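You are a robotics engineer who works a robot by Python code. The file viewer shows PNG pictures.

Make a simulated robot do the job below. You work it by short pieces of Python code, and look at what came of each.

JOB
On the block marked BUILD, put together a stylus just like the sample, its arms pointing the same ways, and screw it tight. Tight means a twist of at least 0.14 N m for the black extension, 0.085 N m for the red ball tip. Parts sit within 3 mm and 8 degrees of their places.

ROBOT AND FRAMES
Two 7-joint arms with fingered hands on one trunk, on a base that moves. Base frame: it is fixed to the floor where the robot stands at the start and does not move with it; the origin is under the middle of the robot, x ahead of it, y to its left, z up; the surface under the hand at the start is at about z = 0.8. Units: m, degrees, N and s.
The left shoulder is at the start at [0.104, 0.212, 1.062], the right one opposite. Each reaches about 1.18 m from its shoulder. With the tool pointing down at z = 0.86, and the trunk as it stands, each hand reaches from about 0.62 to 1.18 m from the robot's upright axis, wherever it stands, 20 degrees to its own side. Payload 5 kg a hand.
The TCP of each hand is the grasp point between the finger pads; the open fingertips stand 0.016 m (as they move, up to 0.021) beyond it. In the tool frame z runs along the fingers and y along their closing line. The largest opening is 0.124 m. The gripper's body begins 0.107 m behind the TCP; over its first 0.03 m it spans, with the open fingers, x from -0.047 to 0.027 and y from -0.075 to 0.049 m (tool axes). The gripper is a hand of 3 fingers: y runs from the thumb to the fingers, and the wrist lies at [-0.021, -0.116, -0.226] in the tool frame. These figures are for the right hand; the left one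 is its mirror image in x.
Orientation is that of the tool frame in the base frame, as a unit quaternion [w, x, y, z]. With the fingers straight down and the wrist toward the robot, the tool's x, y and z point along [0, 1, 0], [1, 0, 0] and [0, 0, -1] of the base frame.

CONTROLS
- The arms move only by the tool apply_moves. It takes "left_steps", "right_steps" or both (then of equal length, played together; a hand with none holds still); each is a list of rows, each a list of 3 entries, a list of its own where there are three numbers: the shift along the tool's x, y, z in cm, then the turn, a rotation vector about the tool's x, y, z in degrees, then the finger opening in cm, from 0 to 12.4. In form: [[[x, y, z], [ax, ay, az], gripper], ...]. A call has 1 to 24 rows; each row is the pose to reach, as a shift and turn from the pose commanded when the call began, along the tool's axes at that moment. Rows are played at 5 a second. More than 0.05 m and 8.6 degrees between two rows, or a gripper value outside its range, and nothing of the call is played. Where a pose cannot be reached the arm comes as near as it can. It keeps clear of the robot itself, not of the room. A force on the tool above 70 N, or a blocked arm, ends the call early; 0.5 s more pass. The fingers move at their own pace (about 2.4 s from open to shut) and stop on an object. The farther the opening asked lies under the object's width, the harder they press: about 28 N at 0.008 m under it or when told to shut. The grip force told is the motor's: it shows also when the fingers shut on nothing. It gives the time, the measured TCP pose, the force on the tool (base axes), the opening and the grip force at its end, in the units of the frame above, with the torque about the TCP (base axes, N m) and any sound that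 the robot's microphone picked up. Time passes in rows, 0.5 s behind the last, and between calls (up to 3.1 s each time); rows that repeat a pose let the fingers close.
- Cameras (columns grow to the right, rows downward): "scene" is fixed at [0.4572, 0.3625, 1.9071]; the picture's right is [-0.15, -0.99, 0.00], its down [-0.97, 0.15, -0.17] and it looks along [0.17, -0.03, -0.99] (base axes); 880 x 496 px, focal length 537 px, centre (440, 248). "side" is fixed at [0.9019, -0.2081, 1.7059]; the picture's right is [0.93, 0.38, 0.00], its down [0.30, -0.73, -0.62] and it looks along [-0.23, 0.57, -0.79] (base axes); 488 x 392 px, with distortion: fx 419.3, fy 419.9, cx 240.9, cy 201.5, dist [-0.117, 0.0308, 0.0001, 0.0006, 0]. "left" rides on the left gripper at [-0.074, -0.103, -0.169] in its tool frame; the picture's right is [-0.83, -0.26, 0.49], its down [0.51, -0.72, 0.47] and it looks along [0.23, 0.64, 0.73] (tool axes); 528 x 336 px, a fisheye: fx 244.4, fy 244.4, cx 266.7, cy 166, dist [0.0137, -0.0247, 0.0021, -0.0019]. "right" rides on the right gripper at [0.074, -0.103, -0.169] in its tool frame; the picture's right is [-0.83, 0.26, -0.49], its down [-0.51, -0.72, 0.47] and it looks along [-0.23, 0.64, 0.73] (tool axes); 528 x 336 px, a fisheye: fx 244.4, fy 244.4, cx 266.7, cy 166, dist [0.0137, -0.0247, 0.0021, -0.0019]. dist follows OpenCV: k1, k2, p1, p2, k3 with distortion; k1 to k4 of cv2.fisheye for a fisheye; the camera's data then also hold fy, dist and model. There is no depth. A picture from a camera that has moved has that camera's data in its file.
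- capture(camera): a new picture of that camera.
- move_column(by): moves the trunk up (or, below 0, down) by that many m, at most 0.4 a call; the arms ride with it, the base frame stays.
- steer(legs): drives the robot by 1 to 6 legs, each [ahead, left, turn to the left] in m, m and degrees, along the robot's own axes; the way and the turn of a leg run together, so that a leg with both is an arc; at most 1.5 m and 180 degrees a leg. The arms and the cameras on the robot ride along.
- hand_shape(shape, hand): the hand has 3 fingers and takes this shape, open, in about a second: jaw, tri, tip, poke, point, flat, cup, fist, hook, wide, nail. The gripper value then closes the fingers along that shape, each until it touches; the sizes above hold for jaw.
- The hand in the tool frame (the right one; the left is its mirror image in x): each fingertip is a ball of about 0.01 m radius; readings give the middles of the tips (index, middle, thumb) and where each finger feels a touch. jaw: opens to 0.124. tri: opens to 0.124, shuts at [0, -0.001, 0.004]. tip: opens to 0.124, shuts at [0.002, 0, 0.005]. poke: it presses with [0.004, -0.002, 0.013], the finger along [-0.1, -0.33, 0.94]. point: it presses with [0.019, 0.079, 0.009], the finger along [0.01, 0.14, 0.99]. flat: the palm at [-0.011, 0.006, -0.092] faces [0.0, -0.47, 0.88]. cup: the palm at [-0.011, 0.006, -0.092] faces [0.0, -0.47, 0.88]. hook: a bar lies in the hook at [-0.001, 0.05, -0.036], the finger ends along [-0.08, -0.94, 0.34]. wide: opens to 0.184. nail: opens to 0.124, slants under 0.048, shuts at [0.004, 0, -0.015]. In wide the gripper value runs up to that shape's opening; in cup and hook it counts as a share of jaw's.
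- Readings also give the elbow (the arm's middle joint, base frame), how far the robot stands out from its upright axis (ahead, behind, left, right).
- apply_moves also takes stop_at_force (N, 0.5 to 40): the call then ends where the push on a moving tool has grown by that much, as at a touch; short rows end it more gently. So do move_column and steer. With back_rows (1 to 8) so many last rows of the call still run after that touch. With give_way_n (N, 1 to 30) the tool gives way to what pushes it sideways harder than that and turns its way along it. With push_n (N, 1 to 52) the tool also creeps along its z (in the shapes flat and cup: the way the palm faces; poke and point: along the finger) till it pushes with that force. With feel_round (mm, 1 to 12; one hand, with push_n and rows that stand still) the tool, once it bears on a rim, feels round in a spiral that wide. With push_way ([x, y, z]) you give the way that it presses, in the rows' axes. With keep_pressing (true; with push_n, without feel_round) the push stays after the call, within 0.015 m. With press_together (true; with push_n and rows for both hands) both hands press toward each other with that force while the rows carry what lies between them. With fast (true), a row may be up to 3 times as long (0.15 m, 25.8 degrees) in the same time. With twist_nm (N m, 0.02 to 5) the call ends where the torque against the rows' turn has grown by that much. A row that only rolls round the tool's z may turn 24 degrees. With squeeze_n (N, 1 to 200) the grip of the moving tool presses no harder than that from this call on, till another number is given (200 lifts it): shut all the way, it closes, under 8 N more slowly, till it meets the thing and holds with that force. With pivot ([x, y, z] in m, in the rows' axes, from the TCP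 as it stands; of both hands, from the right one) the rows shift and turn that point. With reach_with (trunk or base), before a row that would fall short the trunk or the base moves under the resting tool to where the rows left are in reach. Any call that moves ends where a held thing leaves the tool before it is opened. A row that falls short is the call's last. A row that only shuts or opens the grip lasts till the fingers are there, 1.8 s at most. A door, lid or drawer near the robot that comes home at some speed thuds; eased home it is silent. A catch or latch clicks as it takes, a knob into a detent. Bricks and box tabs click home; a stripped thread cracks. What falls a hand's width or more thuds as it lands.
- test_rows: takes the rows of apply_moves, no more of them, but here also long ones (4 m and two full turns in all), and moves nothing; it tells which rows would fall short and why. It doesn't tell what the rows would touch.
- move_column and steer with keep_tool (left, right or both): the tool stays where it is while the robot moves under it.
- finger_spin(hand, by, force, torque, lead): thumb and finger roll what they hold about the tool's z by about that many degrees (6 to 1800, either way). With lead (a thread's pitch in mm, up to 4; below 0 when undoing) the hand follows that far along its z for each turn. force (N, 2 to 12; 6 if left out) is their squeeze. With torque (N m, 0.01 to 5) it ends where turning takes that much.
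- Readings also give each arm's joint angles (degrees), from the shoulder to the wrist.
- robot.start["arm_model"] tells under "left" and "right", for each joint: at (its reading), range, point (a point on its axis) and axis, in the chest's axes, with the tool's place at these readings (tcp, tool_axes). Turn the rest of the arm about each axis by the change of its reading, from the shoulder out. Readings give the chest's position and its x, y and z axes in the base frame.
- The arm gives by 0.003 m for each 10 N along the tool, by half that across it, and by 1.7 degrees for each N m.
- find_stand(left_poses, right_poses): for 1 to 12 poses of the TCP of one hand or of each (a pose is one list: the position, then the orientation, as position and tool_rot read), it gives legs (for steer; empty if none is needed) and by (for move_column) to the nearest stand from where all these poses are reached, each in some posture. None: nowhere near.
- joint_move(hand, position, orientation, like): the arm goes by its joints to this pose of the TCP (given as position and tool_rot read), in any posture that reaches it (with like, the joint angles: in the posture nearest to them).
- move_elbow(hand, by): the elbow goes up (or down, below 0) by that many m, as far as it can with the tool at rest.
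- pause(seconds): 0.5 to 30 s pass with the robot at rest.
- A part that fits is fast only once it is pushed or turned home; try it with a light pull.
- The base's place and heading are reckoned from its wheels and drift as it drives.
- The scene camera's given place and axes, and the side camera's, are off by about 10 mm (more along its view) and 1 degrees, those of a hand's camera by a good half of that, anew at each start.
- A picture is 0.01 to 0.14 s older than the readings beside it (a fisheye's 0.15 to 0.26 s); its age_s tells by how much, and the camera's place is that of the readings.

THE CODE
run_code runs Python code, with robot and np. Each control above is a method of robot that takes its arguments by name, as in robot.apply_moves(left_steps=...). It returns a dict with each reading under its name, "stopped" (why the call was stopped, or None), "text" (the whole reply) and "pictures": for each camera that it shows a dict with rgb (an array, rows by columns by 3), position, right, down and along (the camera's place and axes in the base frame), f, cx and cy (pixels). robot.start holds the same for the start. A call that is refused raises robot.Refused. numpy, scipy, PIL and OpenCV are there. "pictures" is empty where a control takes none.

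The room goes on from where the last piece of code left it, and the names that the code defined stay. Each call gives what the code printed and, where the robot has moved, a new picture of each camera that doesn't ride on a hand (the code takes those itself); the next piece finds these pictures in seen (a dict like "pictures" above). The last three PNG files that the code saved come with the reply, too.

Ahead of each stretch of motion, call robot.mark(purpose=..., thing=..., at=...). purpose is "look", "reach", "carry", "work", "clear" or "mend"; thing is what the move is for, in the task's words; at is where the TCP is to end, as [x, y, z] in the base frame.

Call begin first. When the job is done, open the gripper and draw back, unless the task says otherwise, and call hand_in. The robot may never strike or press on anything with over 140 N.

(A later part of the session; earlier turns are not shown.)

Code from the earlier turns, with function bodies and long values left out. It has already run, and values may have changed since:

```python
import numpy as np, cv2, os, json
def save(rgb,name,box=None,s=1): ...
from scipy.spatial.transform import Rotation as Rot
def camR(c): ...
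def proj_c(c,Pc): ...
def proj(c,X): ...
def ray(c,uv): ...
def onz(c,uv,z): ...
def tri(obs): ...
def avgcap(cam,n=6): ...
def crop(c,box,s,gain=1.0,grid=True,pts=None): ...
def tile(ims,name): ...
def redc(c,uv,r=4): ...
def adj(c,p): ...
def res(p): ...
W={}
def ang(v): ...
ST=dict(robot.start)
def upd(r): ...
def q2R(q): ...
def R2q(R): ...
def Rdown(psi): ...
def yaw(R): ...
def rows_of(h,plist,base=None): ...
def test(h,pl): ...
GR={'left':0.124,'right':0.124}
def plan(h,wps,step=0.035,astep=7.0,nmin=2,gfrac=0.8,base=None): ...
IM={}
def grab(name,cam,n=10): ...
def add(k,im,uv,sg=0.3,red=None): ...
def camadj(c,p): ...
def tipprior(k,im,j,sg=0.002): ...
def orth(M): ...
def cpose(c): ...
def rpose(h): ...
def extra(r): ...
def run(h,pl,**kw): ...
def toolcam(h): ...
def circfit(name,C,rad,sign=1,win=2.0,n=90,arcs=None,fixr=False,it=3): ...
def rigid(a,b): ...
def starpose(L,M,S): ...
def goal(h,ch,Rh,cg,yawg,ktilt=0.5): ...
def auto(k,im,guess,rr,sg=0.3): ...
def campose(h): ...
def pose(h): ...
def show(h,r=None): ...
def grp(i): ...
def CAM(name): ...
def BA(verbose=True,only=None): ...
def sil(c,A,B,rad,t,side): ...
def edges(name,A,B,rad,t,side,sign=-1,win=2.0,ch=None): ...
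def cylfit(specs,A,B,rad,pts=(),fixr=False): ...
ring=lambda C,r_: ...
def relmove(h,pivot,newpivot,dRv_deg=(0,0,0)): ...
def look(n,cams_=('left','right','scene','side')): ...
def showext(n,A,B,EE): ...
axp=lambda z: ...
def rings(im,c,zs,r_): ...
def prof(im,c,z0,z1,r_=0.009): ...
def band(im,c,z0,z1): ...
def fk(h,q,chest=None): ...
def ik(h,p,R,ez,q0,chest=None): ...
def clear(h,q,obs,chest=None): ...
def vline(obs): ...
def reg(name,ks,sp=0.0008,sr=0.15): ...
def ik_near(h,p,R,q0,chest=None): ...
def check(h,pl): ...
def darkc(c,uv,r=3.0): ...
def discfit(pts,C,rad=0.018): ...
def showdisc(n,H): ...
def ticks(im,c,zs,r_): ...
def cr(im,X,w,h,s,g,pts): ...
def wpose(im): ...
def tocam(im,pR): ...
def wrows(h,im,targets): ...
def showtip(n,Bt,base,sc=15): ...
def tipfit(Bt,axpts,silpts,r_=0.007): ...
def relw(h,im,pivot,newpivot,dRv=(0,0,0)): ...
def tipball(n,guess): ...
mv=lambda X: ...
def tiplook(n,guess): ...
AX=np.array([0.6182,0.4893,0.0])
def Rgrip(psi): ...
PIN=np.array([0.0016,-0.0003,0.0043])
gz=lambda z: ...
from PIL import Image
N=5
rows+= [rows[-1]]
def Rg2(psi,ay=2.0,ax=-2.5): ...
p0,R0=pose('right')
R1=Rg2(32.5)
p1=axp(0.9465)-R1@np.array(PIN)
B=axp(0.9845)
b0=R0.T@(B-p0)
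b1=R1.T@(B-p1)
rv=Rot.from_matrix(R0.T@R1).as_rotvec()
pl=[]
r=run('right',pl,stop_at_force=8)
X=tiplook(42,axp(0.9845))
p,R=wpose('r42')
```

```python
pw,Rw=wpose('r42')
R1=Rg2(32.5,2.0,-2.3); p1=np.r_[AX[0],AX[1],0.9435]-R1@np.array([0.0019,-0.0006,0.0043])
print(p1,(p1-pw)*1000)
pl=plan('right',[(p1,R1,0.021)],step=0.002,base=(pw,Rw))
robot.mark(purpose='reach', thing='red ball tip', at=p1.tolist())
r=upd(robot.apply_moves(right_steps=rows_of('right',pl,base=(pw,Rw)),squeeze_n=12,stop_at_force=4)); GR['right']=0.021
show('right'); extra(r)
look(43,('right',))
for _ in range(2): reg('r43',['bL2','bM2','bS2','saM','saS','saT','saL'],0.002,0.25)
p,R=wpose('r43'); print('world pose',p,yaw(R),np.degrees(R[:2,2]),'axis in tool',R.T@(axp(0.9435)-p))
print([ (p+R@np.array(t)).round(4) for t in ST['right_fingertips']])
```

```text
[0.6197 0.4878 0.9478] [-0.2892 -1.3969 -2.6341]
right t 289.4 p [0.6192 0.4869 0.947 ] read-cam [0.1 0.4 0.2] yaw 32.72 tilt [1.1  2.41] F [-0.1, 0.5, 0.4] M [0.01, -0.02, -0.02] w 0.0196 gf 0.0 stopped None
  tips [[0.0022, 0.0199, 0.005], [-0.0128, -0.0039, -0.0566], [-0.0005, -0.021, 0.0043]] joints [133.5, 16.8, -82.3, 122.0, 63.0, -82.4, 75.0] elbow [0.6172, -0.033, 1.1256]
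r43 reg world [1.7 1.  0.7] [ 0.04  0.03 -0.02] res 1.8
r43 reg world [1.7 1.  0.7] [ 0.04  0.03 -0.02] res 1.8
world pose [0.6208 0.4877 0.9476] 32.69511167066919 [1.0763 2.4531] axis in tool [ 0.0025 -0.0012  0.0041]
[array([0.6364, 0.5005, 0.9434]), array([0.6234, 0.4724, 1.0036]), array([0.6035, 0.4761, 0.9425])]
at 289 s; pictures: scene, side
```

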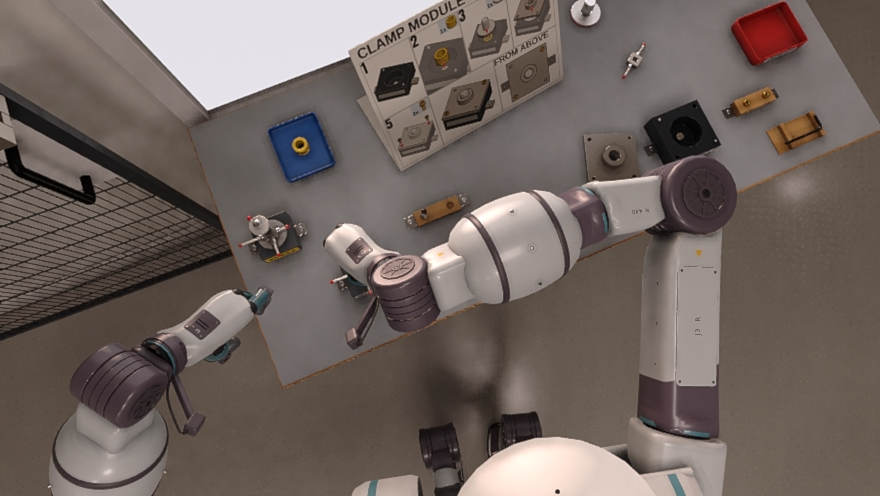

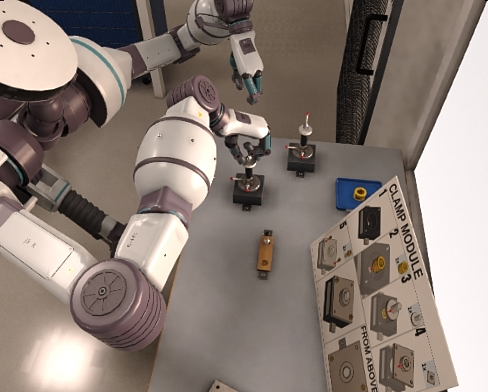

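```python
robot.mark(purpose='work', thing='red ball tip', at=[0.6195,0.4875,0.9475])
r=upd(robot.finger_spin(hand='right',by=360,lead=0.1,force=12,torque=0.12))
show('right'); extra(r)
print({k:v for k,v in r.items() if k not in ('pictures','text') and not k.startswith(('left','right','chest'))})
```

```text
right t 374.2 p [0.6109 0.4863 0.9452] read-cam [-0.6  0.9  0.2] yaw -12.12 tilt [2.97 0.67] F [0.4, -0.8, 0.6] M [-0.01, -0.03, 0.01] w 0.0346 gf 0.1 stopped the twist at the wrist rose to the torque asked for
  tips [[0.0003, 0.0279, 0.0053], [-0.0128, -0.0039, -0.0566], [0.0004, -0.0281, 0.0039]] joints [144.5, 4.8, -90.3, 117.2, 71.8, -104.2, 121.7] elbow [0.6108, 0.0654, 1.2056]
  > left_mean force: [0.22, -0.16, -0.19]
  > right_mean force: [0.2, -0.87, -0.04]
  > fingers rolled: 307.0
  > strokes: 11
  > stopped: the twist at the wrist rose to the torque asked for
{'stopped': 'the twist at the wrist rose to the torque asked for', 'clock': 374.2, 'trunk travel left (down, up)': [-0.253, 0.311], 'robot x, y, heading': [0.055, 0.2786, 0.4], 'stands out': [0.65, 0.3, 0.756, 0.293], 'fingers rolled': 307.0, 'strokes': 11}
at 374 s; pictures: scene, side
```

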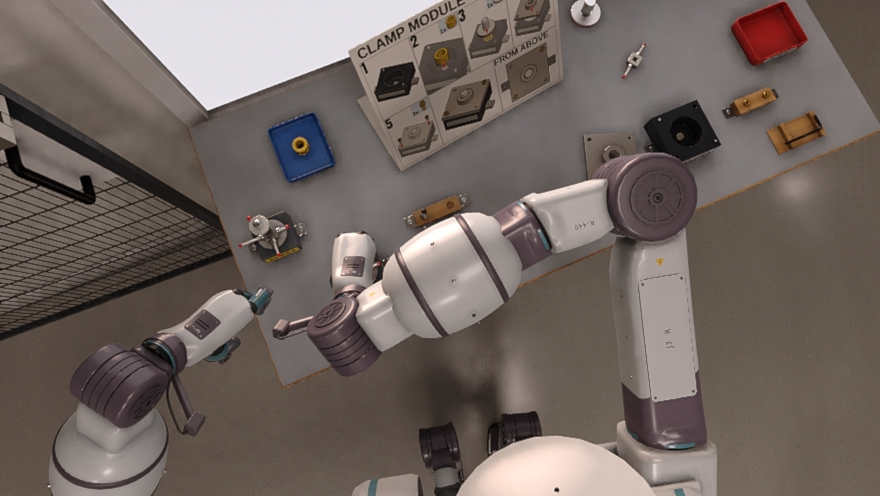

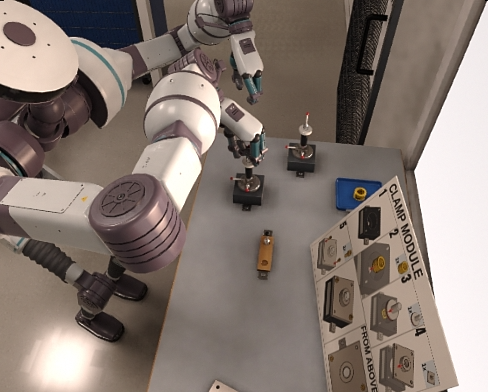

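```python
GR['right']=0.0346
look(44)
for _ in range(2):
    reg('l44',['bL2','bM2','bS2'],0.002,0.25)
tile([crop(IM['l44'],(240,20,370,160),6,1.5),crop(IM['r44'],(190,130,330,290),5,1.5)],'c.png')
p,R=pose('right'); print(p, 'axis in tool',R.T@(axp(0.942)-p))
print([ (p+R@np.array(t)).round(4) for t in ST['right_fingertips']])
Image.fromarray(IM['r44']['rgb'].astype(np.uint8)).resize((1056,672)).save('a.png')
```

```text
l44 reg world [-0.2  0.5  0.6] [-0.05  0.15  0.53] res 1.6
l44 reg world [-0.2  0.5  0.6] [-0.05  0.15  0.53] res 1.6
[0.6109 0.4863 0.9452] axis in tool [0.0045 0.0066 0.0036]
[array([0.6385, 0.4808, 0.9412]), array([0.6015, 0.4739, 1.0012]), array([0.5837, 0.4926, 0.9399])]
at 374 s; pictures: c.png, a.png
```

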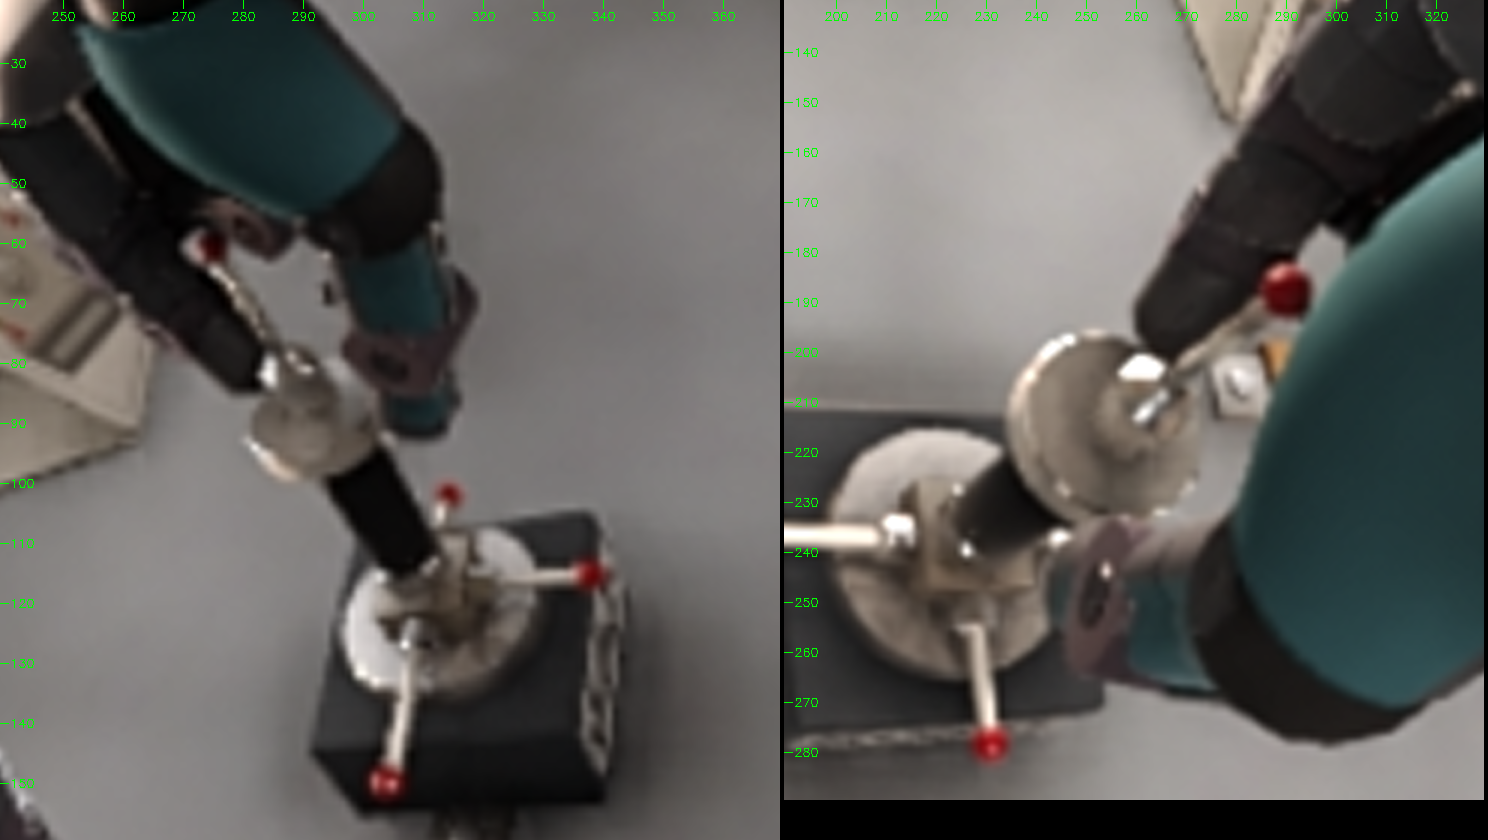

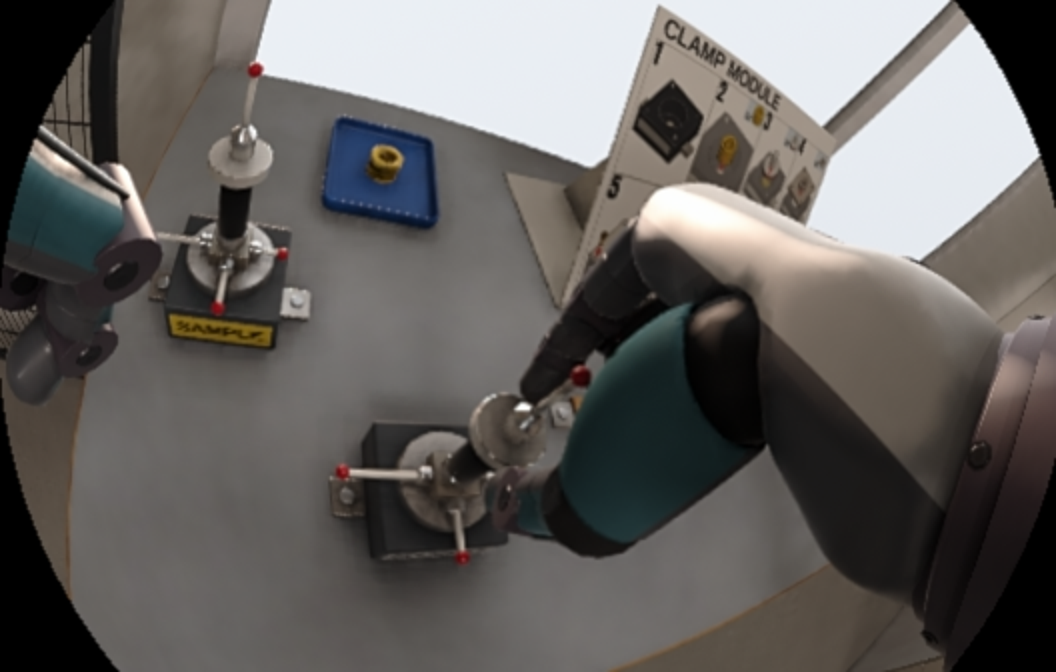

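```python
print({k:v.round(4) for k,v in W.items() if k[:2] in ('bL','bM','bS','sa')})
for _ in range(2): reg('r44',['bL2','bM2','bS2','saM','saS','saT'],0.002,0.25)
p,R=wpose('r44'); print('world pose',p,yaw(R),np.degrees(R[:2,2]),'axis in tool',R.T@(axp(0.9435)-p))
X=tipball(44,axp(0.9845))
Ms=[];Fs=[]
for i in range(6):
    c=robot.capture(camera='right')
    print({k:c[k] for k in c if k.startswith('right_') and k.endswith(('moment','ft_force','position'))}, c.get('clock'))
print(list(c.keys()))
```

```text
{'saT': array([0.7179, 0.661 , 0.9845]), 'saM': array([0.6719, 0.6488, 0.8566]), 'saS': array([0.7268, 0.6272, 0.8567]), 'saL': array([0.7011, 0.7225, 0.8566]), 'saD': array([0.7178, 0.6613, 0.9299]), 'bL': array([0.6016, 0.5507, 0.8566]), 'bM': array([0.5727, 0.4772, 0.8565]), 'bS': array([0.6277, 0.4554, 0.8566]), 'bL2': array([0.6029, 0.5507, 0.8566]), 'bM2': array([0.5723, 0.4773, 0.8567]), 'bS2': array([0.6272, 0.4552, 0.8566])}
r44 reg world [1.3 0.5 0.7] [ 0.18  0.01 -0.  ] res 1.6
r44 reg world [1.5 0.2 0.5] [0.21 0.02 0.07] res 1.5
world pose [0.6127 0.4868 0.9452] -12.06426361340004 [2.9553 0.8781] axis in tool [0.0037 0.005  0.0021]
ball [0.6209 0.4881 0.9822] [[-0.2, -0.3], [0.2, -0.1]] (np.float64(289.26), np.float64(186.77)) (np.float64(274.45), np.float64(61.26)) [ 2.1693 -1.1923 59.5417]
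{} None
{} None
{} None
{} None
{} None
{} None
['stopped', 'text', 'taken', 'pictures']
at 374 s; pictures: none, as the robot has not moved
```

```python
print(proj(CAM('r44'),axp(0.9843)),proj(CAM('l44'),axp(0.9843)))
pw,Rw=wpose('r44')
def gp(psi,z,ax=-1.0,off=(0.0028,-0.0006,0.0046)):
    R=Rg2(psi,2.0,ax); return np.r_[AX[0],AX[1],z]-R@np.array(off),R
pa,Ra=gp(-4,0.9450); pb,Rb=gp(20,0.9450); pc,Rc=gp(38,0.9436)
pl=plan('right',[(pa,Ra,0.032),(pb,Rb,0.026),(pc,Rc,0.021)],step=0.004,astep=6,base=(pw,Rw))
for p,R,g in pl: print((R.T@(axp(0.9435)-p)*1000).round(1),round(yaw(R),1),round(g,4))
robot.mark(purpose='mend', thing='red ball tip', at=pc.tolist())
r=upd(robot.apply_moves(right_steps=rows_of('right',pl,base=(pw,Rw)),squeeze_n=14,stop_at_force=6)); GR['right']=0.021
show('right'); extra(r)
X=tiplook(45,axp(0.9845))
p,R=wpose('r45'); print('world pose',p,yaw(R),np.degrees(R[:2,2]),'axis in tool',R.T@(axp(0.9435)-p))
print([ (p+R@np.array(t)).round(4) for t in ST['right_fingertips']])
```

```text
[[289.3559 187.5252]] [[274.8628  60.5192]]
[3.5 4.2 2.6] -11.3 0.0343
[3.1 2.  4.3] -9.0 0.0335
[ 2.8 -0.2  6. ] -4.9 0.0323
[ 2.8 -0.5  6.1] -0.0 0.0309
[ 2.8 -0.6  6.1] 5.5 0.0295
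[ 2.7 -0.5  6.1] 11.3 0.0282
[ 2.7 -0.4  6.1] 17.1 0.0267
[ 2.7 -0.4  6.1] 22.7 0.0253
[ 2.7 -0.4  5.7] 28.2 0.0238
[ 2.7 -0.4  5.2] 33.5 0.0223
[ 2.7 -0.4  4.8] 36.9 0.0213
[ 2.7 -0.4  4.7] 38.0 0.021
right t 377.2 p [0.6186 0.4863 0.9483] read-cam [1.6 0.8 3.1] yaw 37.92 tilt [-0.4   2.06] F [0.4, 0.4, 0.0] M [0.02, 0.0, 0.0] w 0.0196 gf 0.1 stopped None
  tips [[0.0024, 0.0207, 0.0062], [-0.0128, -0.0039, -0.0566], [-0.0001, -0.0215, 0.0036]] joints [140.9, 18.4, -87.8, 121.0, 69.4, -72.6, 71.4] elbow [0.6037, -0.0452, 1.1697]
r45 reg world [2.5 1.9 1.1] [ 0.01 -0.03 -0.09] res 1.4
l45 reg world [-0.3  0.3  1.2] [-0.02  0.21  0.62] res 1.4
r45 reg world [2.5 1.9 1.1] [ 0.01 -0.03 -0.09] res 1.4
l45 reg world [-0.3  0.3  1.2] [-0.02  0.21  0.62] res 1.4
ball [0.6192 0.4893 0.9836] [[0.8, -0.9], [0.6, 0.2]] (np.float64(286.15), np.float64(197.81)) (np.float64(274.23), np.float64(60.78)) [ 0.5058 -0.0334 60.9309]
world pose [0.6205 0.4877 0.9479] 37.8283967592196 [-0.3711  2.0627] axis in tool [ 0.0024 -0.0007  0.0045]
[array([0.6353, 0.5025, 0.9421]), array([0.6256, 0.4732, 1.004 ]), array([0.6035, 0.4746, 0.9439])]
at 377 s; pictures: scene, side, a.png, b.png
```

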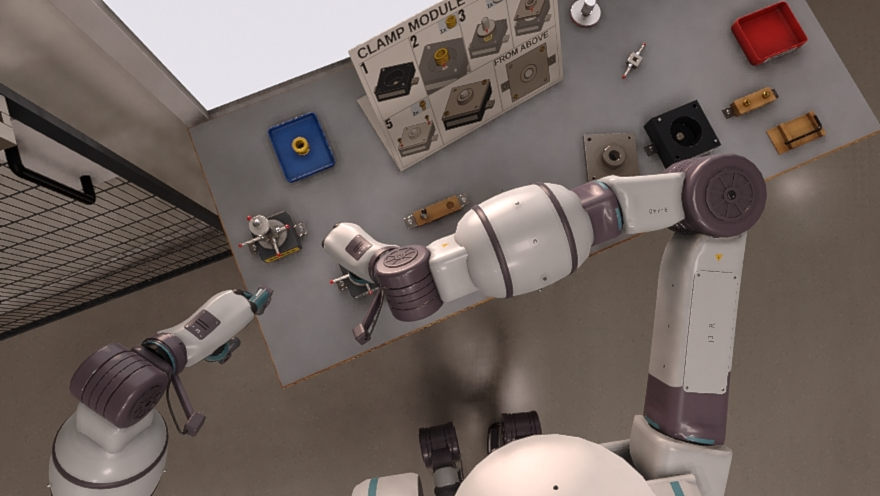

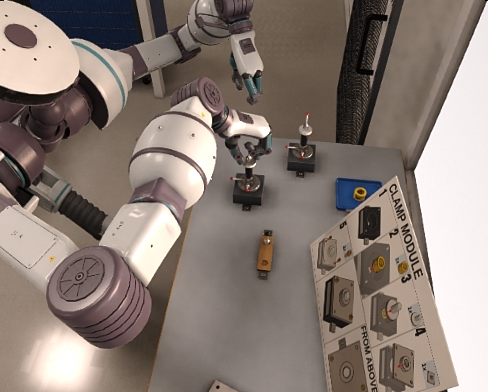

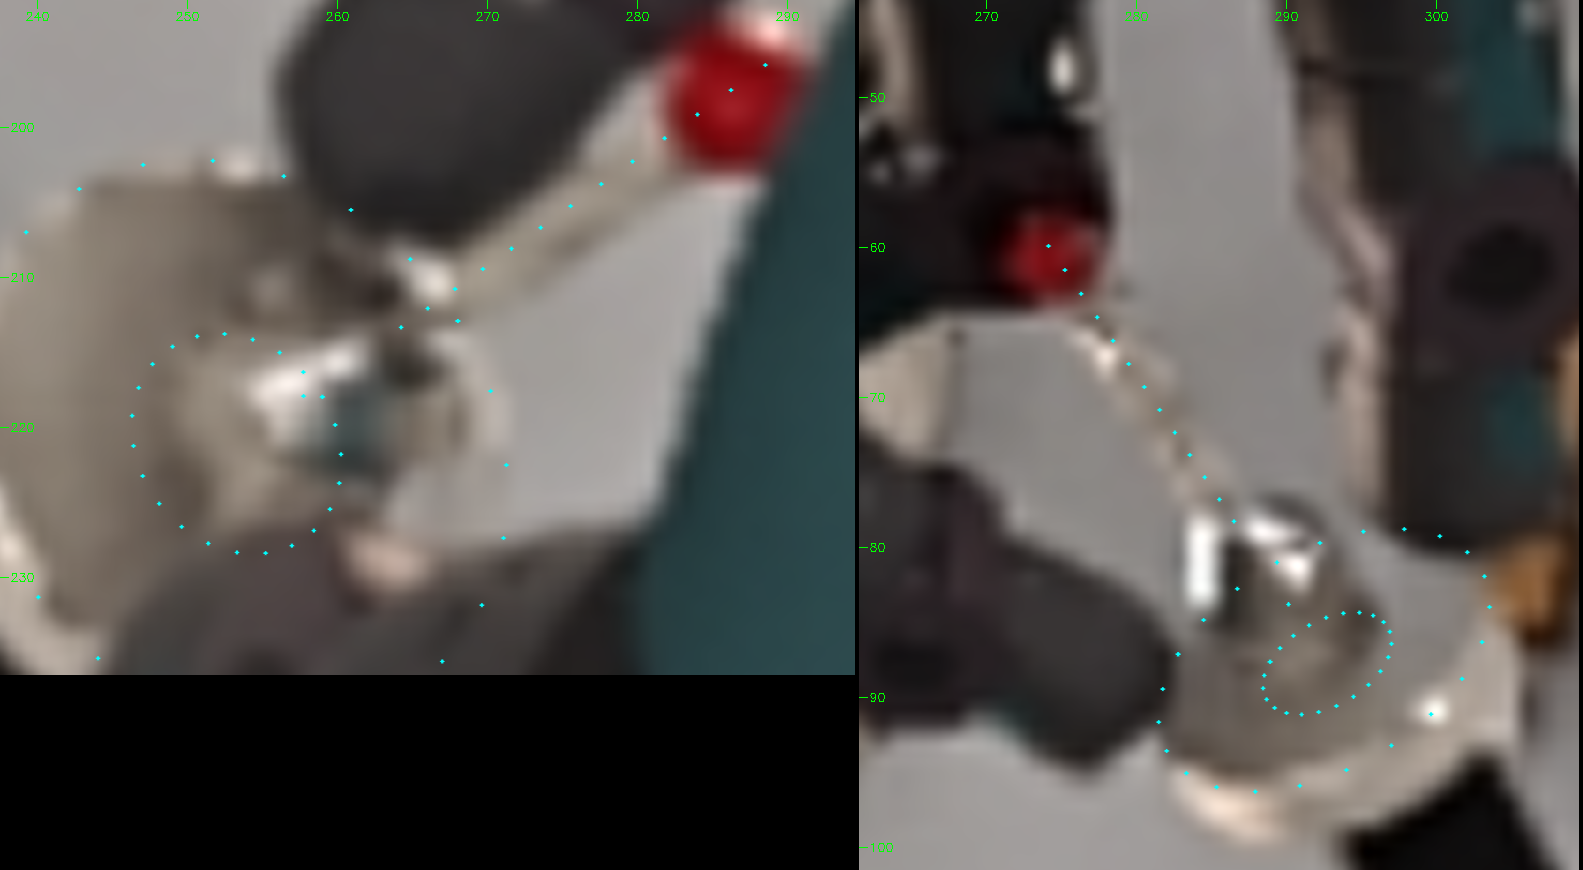

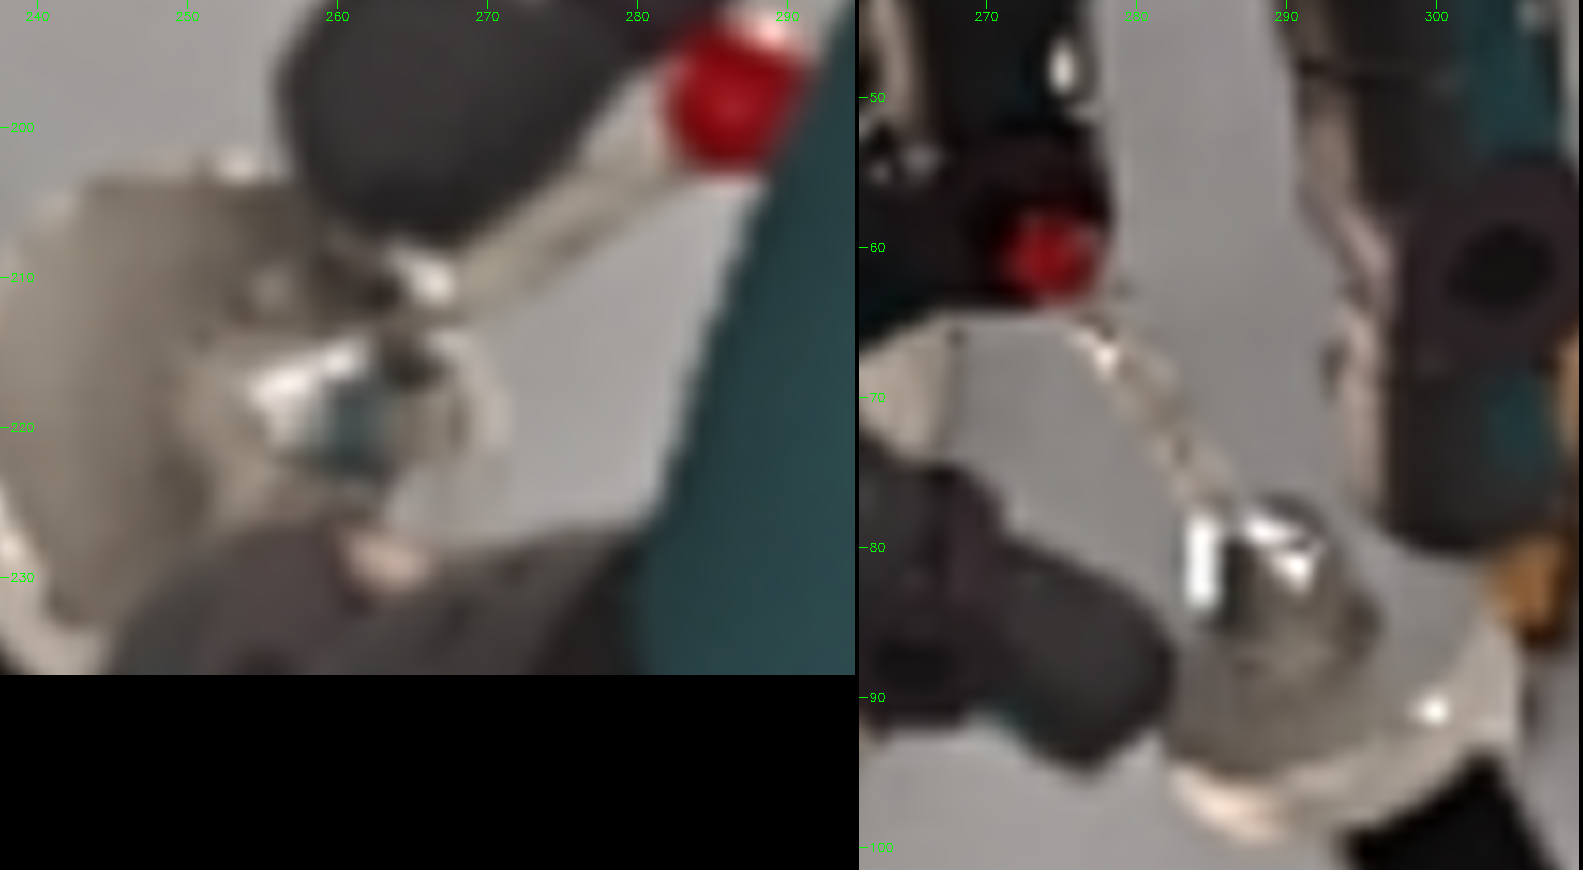

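```python
robot.mark(purpose='work', thing='red ball tip', at=[0.6195,0.4875,0.948])
def rep(r):
    p,R=pose('right')
    F=R.T@np.array(r.get('right_mean force',r['right_ft_force'])); M=R.T@np.array(r['right_moment'])
    print('t',r['clock'],'yaw %.1f'%yaw(R),'p',p,'Ftool',F.round(1),'Mtool',M.round(3),'w',r['right_gripper_width'],'gf',r['right_finger_force'],'stop',r['stopped'])
    print('   tips',r['right_fingertips'],'touch',r.get('right_touch'))
    for l in r['text'].split('\n'):
        if 'sound' in l.lower() or 'heard' in l.lower(): print('   !!',l)
r=upd(robot.apply_moves(right_steps=[[[0,0,0],[-1.2,0,0],0.0]]*5,pivot=[0.0024,-0.0007,0.0045],squeeze_n=14)); GR['right']=0.0
rep(r)
```

```text
t 378.7 yaw 37.9 p [0.6194 0.4867 0.9488] Ftool [ 0.2  1.7 -0.7] Mtool [-0.062  0.027  0.039] w 0.0059 gf 13.7 stop None
   tips [[0.0029, 0.013, 0.0062], [-0.0129, -0.0046, -0.065], [0.0001, -0.0148, 0.0031]] touch [[0.0035, 0.0079, 0.0074], None, [-0.0001, -0.0073, 0.0023]]
at 379 s; pictures: scene, side
```

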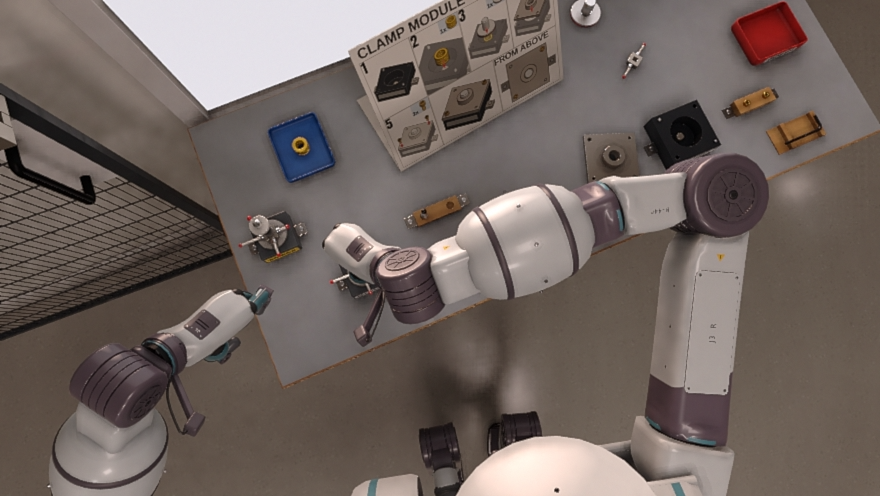

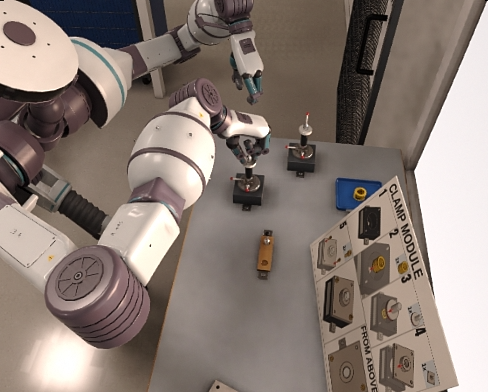

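```python
def twist(deg,n,tn,piv=(0.002,0.0,0.0045),shift=(0,0,0)):
    p,R=pose('right'); d=R.T@np.array([0,0,-1.0])
    rows=[[(np.array(shift)*100*k/n).tolist(),(d*deg*k/n).tolist(),0.0] for k in range(1,n+1)]
    r=upd(robot.apply_moves(right_steps=rows,pivot=list(piv),twist_nm=tn)); rep(r); return r
r=twist(30,20,0.16)
```

```text
t 384.0 yaw 7.8 p [0.6177 0.4859 0.9481] Ftool [-2.6  2.  -1.9] Mtool [-0.057  0.065 -0.069] w 0.004 gf 13.8 stop None
   tips [[0.004, 0.013, 0.006], [-0.0133, -0.0028, -0.0713], [0.0001, -0.0148, 0.0031]] touch [[0.0034, 0.0066, 0.0063], None, [0.0018, -0.0066, 0.0038]]
at 384 s; pictures: scene, side
```

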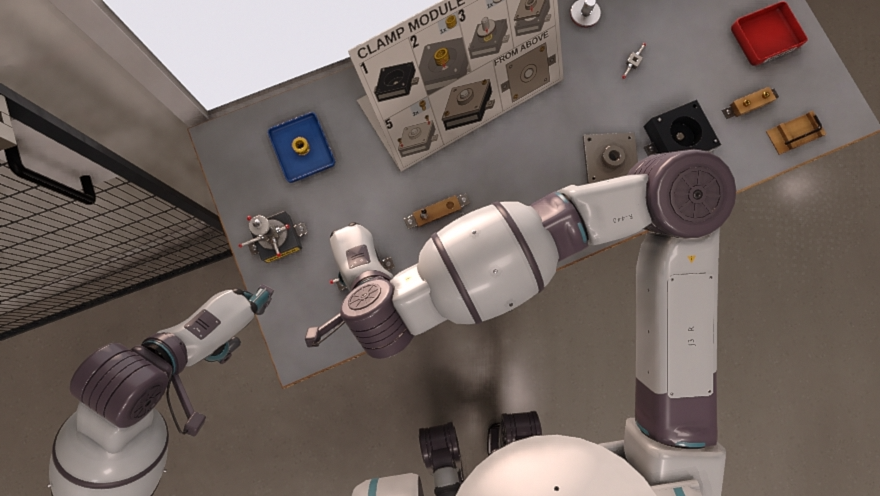

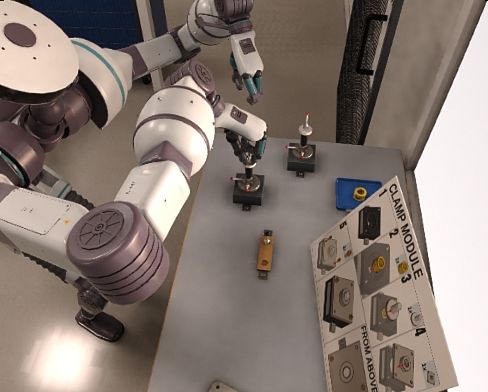

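```python
def avg(n=6):
    p,R=pose('right'); Ms=[];Fs=[];T=[]
    for i in range(n):
        r=upd(robot.pause(seconds=0.5)); Ms.append(R.T@np.array(r['right_moment'])); Fs.append(R.T@np.array(r['right_mean force']))
        t=r.get('right_touch')
        if t and t[0] and t[2]: T.append([t[0],t[2]])
    Ms=np.array(Ms);Fs=np.array(Fs); print('Mz',Ms[:,2].round(3),'mean M',Ms.mean(0).round(3),'F',Fs.mean(0).round(1))
    if T:
        T=np.mean(T,0); c=T.mean(0); Mc=Ms.mean(0)-np.cross(c,Fs.mean(0)); d=R.T@np.array([0,0,-1.0])
        print('touch',T.round(4).tolist(),'about axis',(Mc@d).round(3),'tips',r['right_fingertips'])
avg(5)
```

```text
Mz [-0.02  -0.022 -0.041 -0.051 -0.011] mean M [-0.045  0.011 -0.029] F [-2.   2.3 -1.4]
touch [[0.0042, 0.007, 0.0067], [0.0018, -0.008, 0.0038]] about axis -0.034 tips [[0.004, 0.013, 0.006], [-0.0133, -0.0028, -0.0713], [0.0027, -0.015, 0.004]]
at 387 s; pictures: scene, side
```

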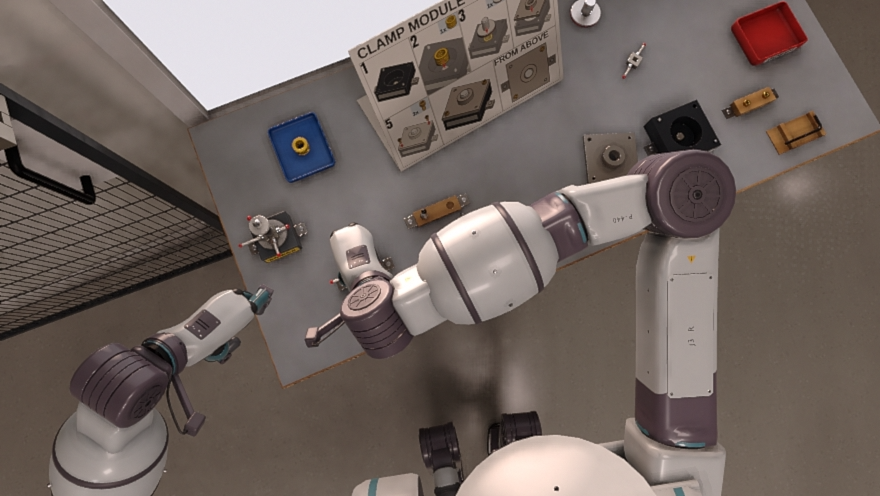

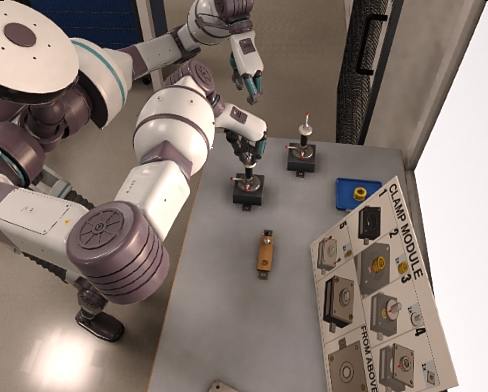

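```python
look(46,('left','right'))
keys=sorted([k for k in IM if k[0]=='l' and k[1:].isdigit() and int(k[1:])>=30],key=lambda k:int(k[1:]))
def redcen(c,u,rad):
    a=np.asarray(c['rgb'],float); u=np.array(u,float)
    for _ in range(5):
        yy,xx=np.mgrid[0:a.shape[0],0:a.shape[1]]
        m=((xx-u[0])**2+(yy-u[1])**2<rad**2)
        w=np.clip(a[...,0]-0.5*(a[...,1]+a[...,2])-12,0,None)*m
        if w.sum()<1: return None,0
        u=np.array([(w*xx).sum(),(w*yy).sum()])/w.sum()
    return u,w.sum()
ims=[]
for k in keys:
    c=IM[k]
    out=[redcen(c,u,5.5) for u in ((274.3,60.7),(303.8,149.8),(337.6,115.2),(314.3,102))]
    if any(o[0] is None for o in out): print(k,'--'); continue
    ref=np.mean([o[0] for o in out[1:]],0)
    print(k,c['position'].round(4) if hasattr(c['position'],'round') else c['position'],out[0][0].round(2),round(out[0][1]),(out[0][0]-ref).round(2),ref.round(2))
    ims.append(crop(c,(265,50,310,102),5,1.7,grid=False))
tile(ims[-8:],'a.png')
```

```text
l30 [0.4054 0.694  1.1447] [271.16  56.09] 829 [-47.56 -66.01] [318.71 122.09]
l31 [0.4053 0.6936 1.1448] [268.98  59.72] 810 [-49.69 -62.51] [318.67 122.22]
l32 [0.4053 0.6938 1.1448] [273.86  58.93] 759 [-44.87 -63.26] [318.73 122.19]
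l33 [0.4055 0.6937 1.1447] [273.92  59.23] 938 [-44.81 -62.89] [318.73 122.12]
l34 [0.405  0.6938 1.1449] [274.43  60.54] 321 [-44.14 -61.68] [318.57 122.23]
l35 [0.4055 0.6937 1.1448] [274.46  60.48] 1261 [-44.28 -61.68] [318.74 122.16]
l36 [0.4055 0.6937 1.1447] [274.46  60.75] 1176 [-44.22 -61.36] [318.68 122.11]
l37 [0.4054 0.6938 1.1448] [274.78  60.65] 1053 [-43.92 -61.6 ] [318.7  122.24]
l38 [0.4055 0.6935 1.1449] [274.44  61.1 ] 658 [-44.32 -61.07] [318.75 122.17]
l39 [0.4053 0.6935 1.1449] [274.58  61.07] 830 [-44.12 -61.14] [318.7  122.21]
l40 [0.4012 0.6928 1.1461] [273.71  62.8 ] 310 [-43.56 -60.46] [317.28 123.26]
l41 [0.4037 0.694  1.145 ] [274.73  60.7 ] 202 [-43.45 -61.58] [318.18 122.28]
l42 [0.4055 0.6927 1.1438] [274.35  60.76] 843 [-44.29 -61.41] [318.64 122.17]
l44 [0.4056 0.6925 1.1438] [274.4   61.38] 170 [-44.33 -60.87] [318.73 122.25]
l45 [0.4055 0.6924 1.1439] [274.27  60.78] 955 [-44.51 -61.39] [318.78 122.17]
l46 [0.4057 0.6923 1.1439] [274.56  61.57] 161 [-44.16 -60.81] [318.73 122.38]
at 387 s; pictures: a.png
```

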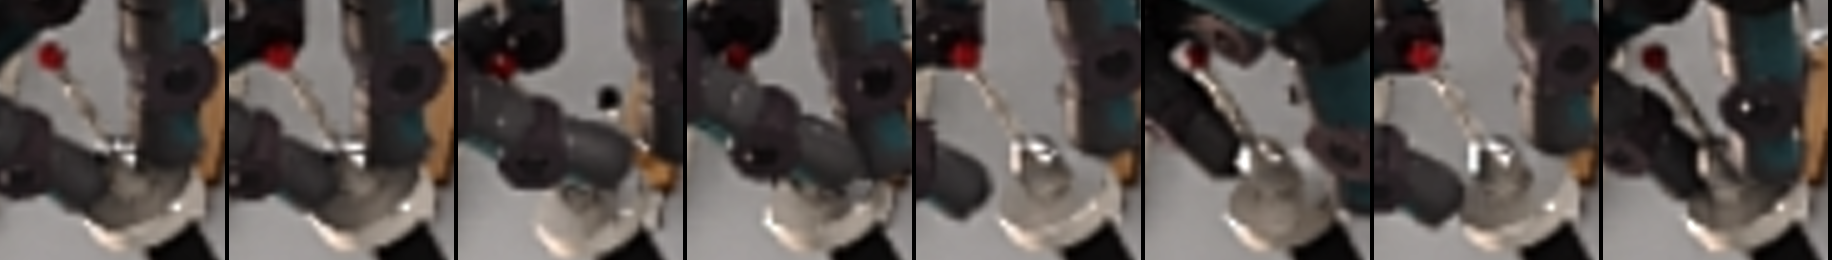

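```python
p,R=pose('right'); d=R.T@np.array([0,0,-1.0])
rows=[[[0,0,0],(d*a).tolist(),0.0] for a in range(8,97,8)]
t=robot.test_rows(right_steps=rows); print(t['text'][:1500])
print(ST['right_joint angles'],[ (j['range']) for j in robot.start['arm_model']['right']['joints']] if 'joints' in robot.start['arm_model']['right'] else robot.start['arm_model']['right'])
```

```text
every row is in reach
right fingertips at the last pose, as now bent (base frame): [[0.623, 0.474, 0.943], [0.603, 0.492, 1.018], [0.62, 0.502, 0.943]]
[144.3, 11.1, -90.0, 120.7, 67.3, -91.2, 103.4] {'at': [131.41, 15.27, -61.04, 107.41, 62.58, -115.17, 77.67], 'range': [[-66.0, 170.0], [-23.0, 147.0], [-147.0, 147.0], [2.0, 144.0], [-164.0, 164.0], [-115.0, 115.0], [-172.0, 172.0]], 'point': [[0.02, -0.1279, 0.0], [0.02, -0.2117, 0.0], [0.1238, -0.2495, 0.0916], [0.3608, -0.3074, 0.3238], [0.3335, -0.1824, 0.3937], [0.2263, 0.0831, 0.4841], [0.2792, 0.0831, 0.4693]], 'axis': [[0.0, -1.0, 0.0], [0.6615, 0.0, -0.75], [0.7235, -0.2633, 0.6381], [-0.6744, -0.4671, 0.5719], [-0.3573, 0.8842, 0.3009], [0.2631, -0.2139, 0.9408], [0.9631, -0.0001, -0.2693]], 'slides': [False, False, False, False, False, False, False], 'tcp': [0.4552, 0.1045, 0.3752], 'tool_axes': [[0.0002, 1.0, 0.0002], [0.7947, -0.0003, 0.607], [0.607, 0.0001, -0.7947]]}
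at 387 s; pictures: scene, side
```

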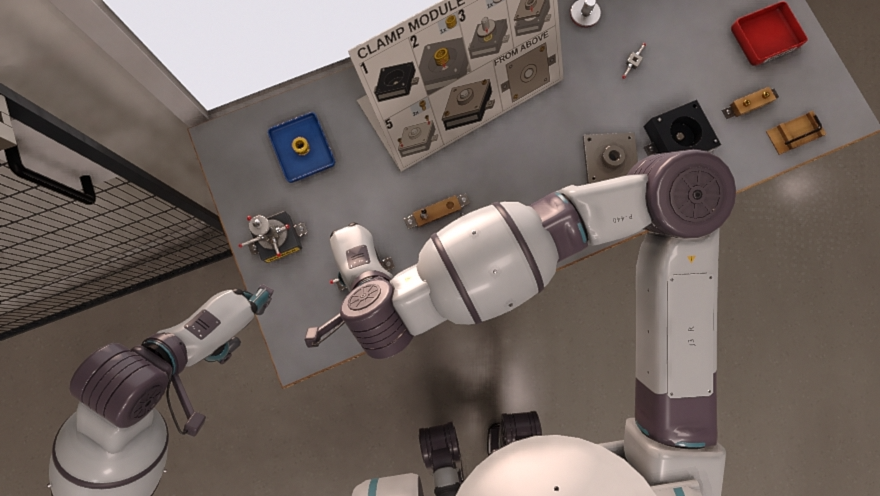

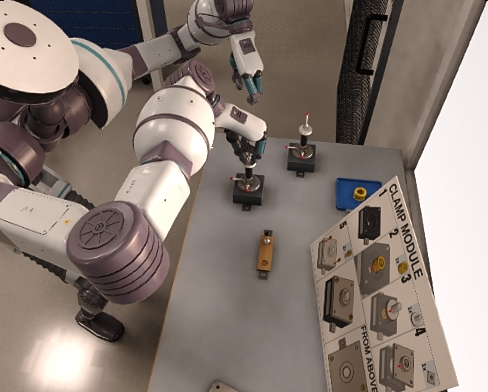

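```python
robot.mark(purpose='work', thing='red ball tip', at=[0.617,0.486,0.948])
r=twist(22,12,0.10,piv=(0.0028,-0.0003,0.0048))
avg(4)
```

```text
t 390.9 yaw -13.9 p [0.6167 0.4882 0.9485] Ftool [ 5.1  2.4 -3.3] Mtool [-0.031  0.074 -0.108] w 0.0037 gf 13.9 stop None
   tips [[0.0043, 0.0123, 0.0062], [-0.0133, -0.0028, -0.0713], [0.0042, -0.0144, 0.0046]] touch [[0.0034, 0.0082, 0.0076], None, [0.0037, -0.0076, 0.0051]]
Mz [-0.112 -0.062 -0.08  -0.039] mean M [-0.093  0.065 -0.073] F [ 5.8  1.9 -3.1]
touch [[0.002, 0.0082, 0.0078], [0.002, -0.0074, 0.0048]] about axis -0.073 tips [[0.003, 0.0118, 0.0061], [-0.0133, -0.0028, -0.0713], [0.0032, -0.0147, 0.0032]]
at 393 s; pictures: scene, side
```

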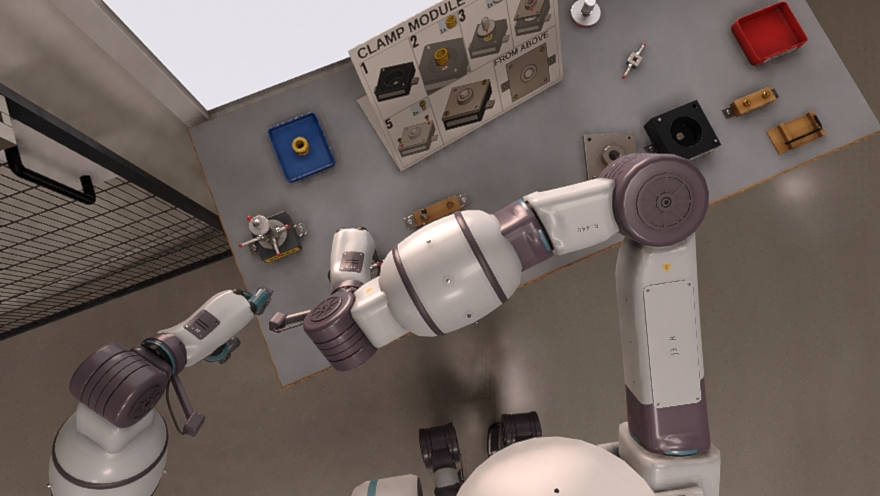

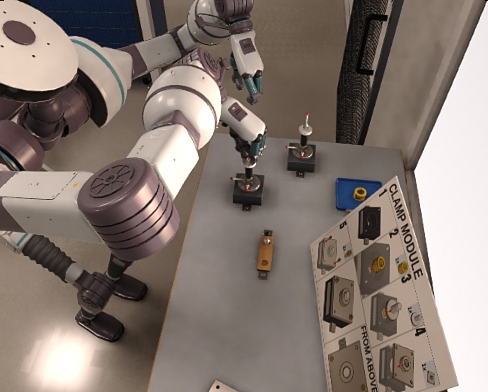

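```python
p,R=pose('left'); pt=p+np.array([-0.035,0.06,0.015])
pl=plan('left',[(pt,R,0.046)],step=0.02)
print(robot.test_rows(left_steps=rows_of('left',pl))['text'][:200])
robot.mark(purpose='clear', thing='red ball tip', at=pt.tolist())
r=run('left',pl); rep(r)
```

```text
every row is in reach
left fingertips at the last pose, as now bent (base frame): [[0.519, 0.716, 1.004], [0.501, 0.751, 1.048], [0.469, 0.76, 1.007]]
left t 394.5 p [0.496  0.7407 0.9905] read-cam [-0.6 -1.1  0.1] yaw -42.13 tilt [-0.09  0.34] F [-0.5, -0.1, -0.1] M [0.0, 0.0, -0.02] w 0.046 gf 0.1 stopped None
  tips [[-0.0027, 0.0329, -0.0137], [0.0118, -0.0043, -0.0577], [-0.0032, -0.0338, -0.0148]] joints [29.8, 64.9, 51.2, 129.0, 103.9, -102.1, -9.8] elbow [0.1476, 0.9371, 0.8872]
  > right_touch: [[0.0015, 0.0082, 0.0069], -, [0.001, -0.0098, 0.0063]]
t 394.5 yaw -14.1 p [0.617  0.4893 0.9482] Ftool [ 6.5  1.3 -2.5] Mtool [-0.024  0.109  0.003] w 0.0042 gf 14.0 stop None
   tips [[0.003, 0.0118, 0.0061], [-0.0133, -0.0028, -0.0713], [0.002, -0.0148, 0.0038]] touch [[0.0015, 0.0082, 0.0069], None, [0.001, -0.0098, 0.0063]]
at 395 s; pictures: scene, side
```

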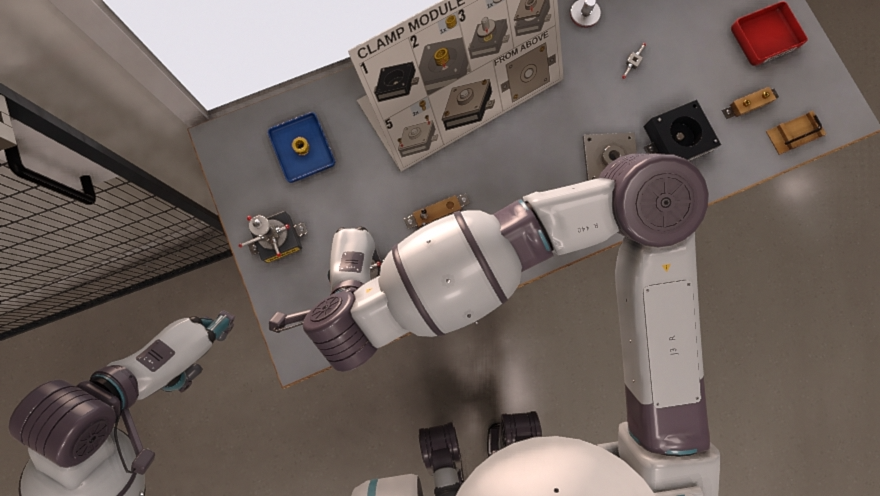

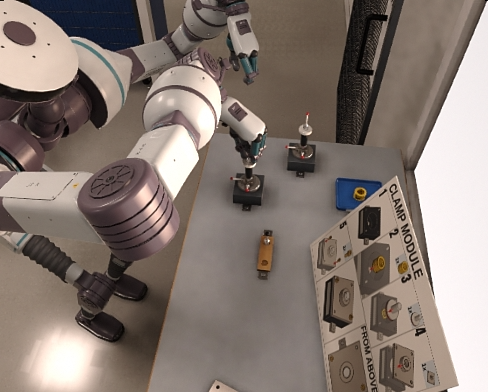

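```python
robot.mark(purpose='work', thing='red ball tip', at=[0.617,0.487,0.948])
r=twist(42,14,0.125,piv=(0.0018,-0.0003,0.0055),shift=(0.0012,0,0))
r=upd(robot.pause(seconds=0.5)); rep(r)
```

```text
t 398.5 yaw -55.4 p [0.6187 0.49   0.9476] Ftool [ 3.9 -0.3 -0.8] Mtool [ 0.067  0.073 -0.135] w 0.0045 gf 13.8 stop stopped in row 14 (right hand): the torque grew by the amount asked; the commanded pose is now the measured one
   tips [[0.0039, 0.0101, 0.0051], [-0.0133, -0.0028, -0.0713], [-0.0021, -0.0149, 0.0041]] touch [[0.0002, 0.0052, 0.0048], None, [-0.0008, -0.0097, 0.0068]]
t 399.0 yaw -55.6 p [0.6186 0.4893 0.9488] Ftool [ 4.5  0.5 -0.7] Mtool [ 0.013  0.047 -0.138] w 0.0052 gf 13.8 stop None
   tips [[0.0039, 0.0101, 0.0051], [-0.0133, -0.0028, -0.0713], [-0.0006, -0.0155, 0.0023]] touch [[0.0008, 0.0064, 0.0053], None, [-0.001, -0.0094, 0.0048]]
at 399 s; pictures: scene, side
```

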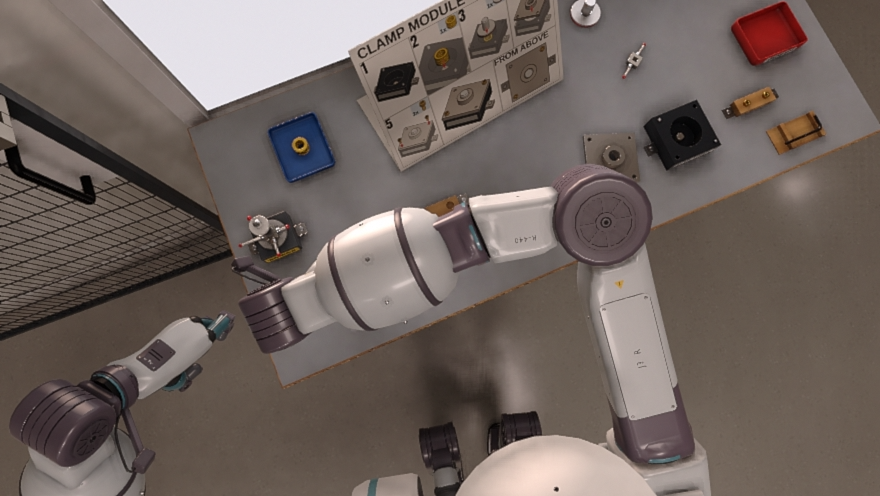

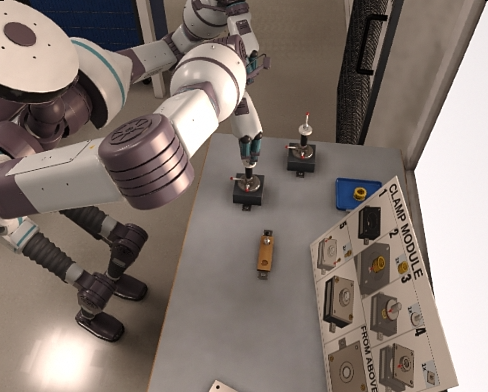

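```python
avg(3)
look(47,('left','right'))
u=proj(CAM('l47'),axp(0.93))[0]; print(u)
tile([crop(IM['l47'],(u[0]-50,u[1]-60,u[0]+50,u[1]+70),7,1.6),crop(IM['r47'],(190,130,330,290),5,1.5)],'c.png')
```

```text
Mz [-0.118 -0.021  0.017] mean M [-0.031  0.02  -0.04 ] F [ 6.4  1.3 -0.4]
touch [[0.0007, 0.0059, 0.0057], [0.0013, -0.0061, 0.003]] about axis -0.041 tips [[0.0055, 0.0084, 0.0045], [-0.0133, -0.0028, -0.0713], [0.0084, -0.0083, 0.0012]]
[293.8052  69.2174]
at 401 s; pictures: scene, side, c.png
```

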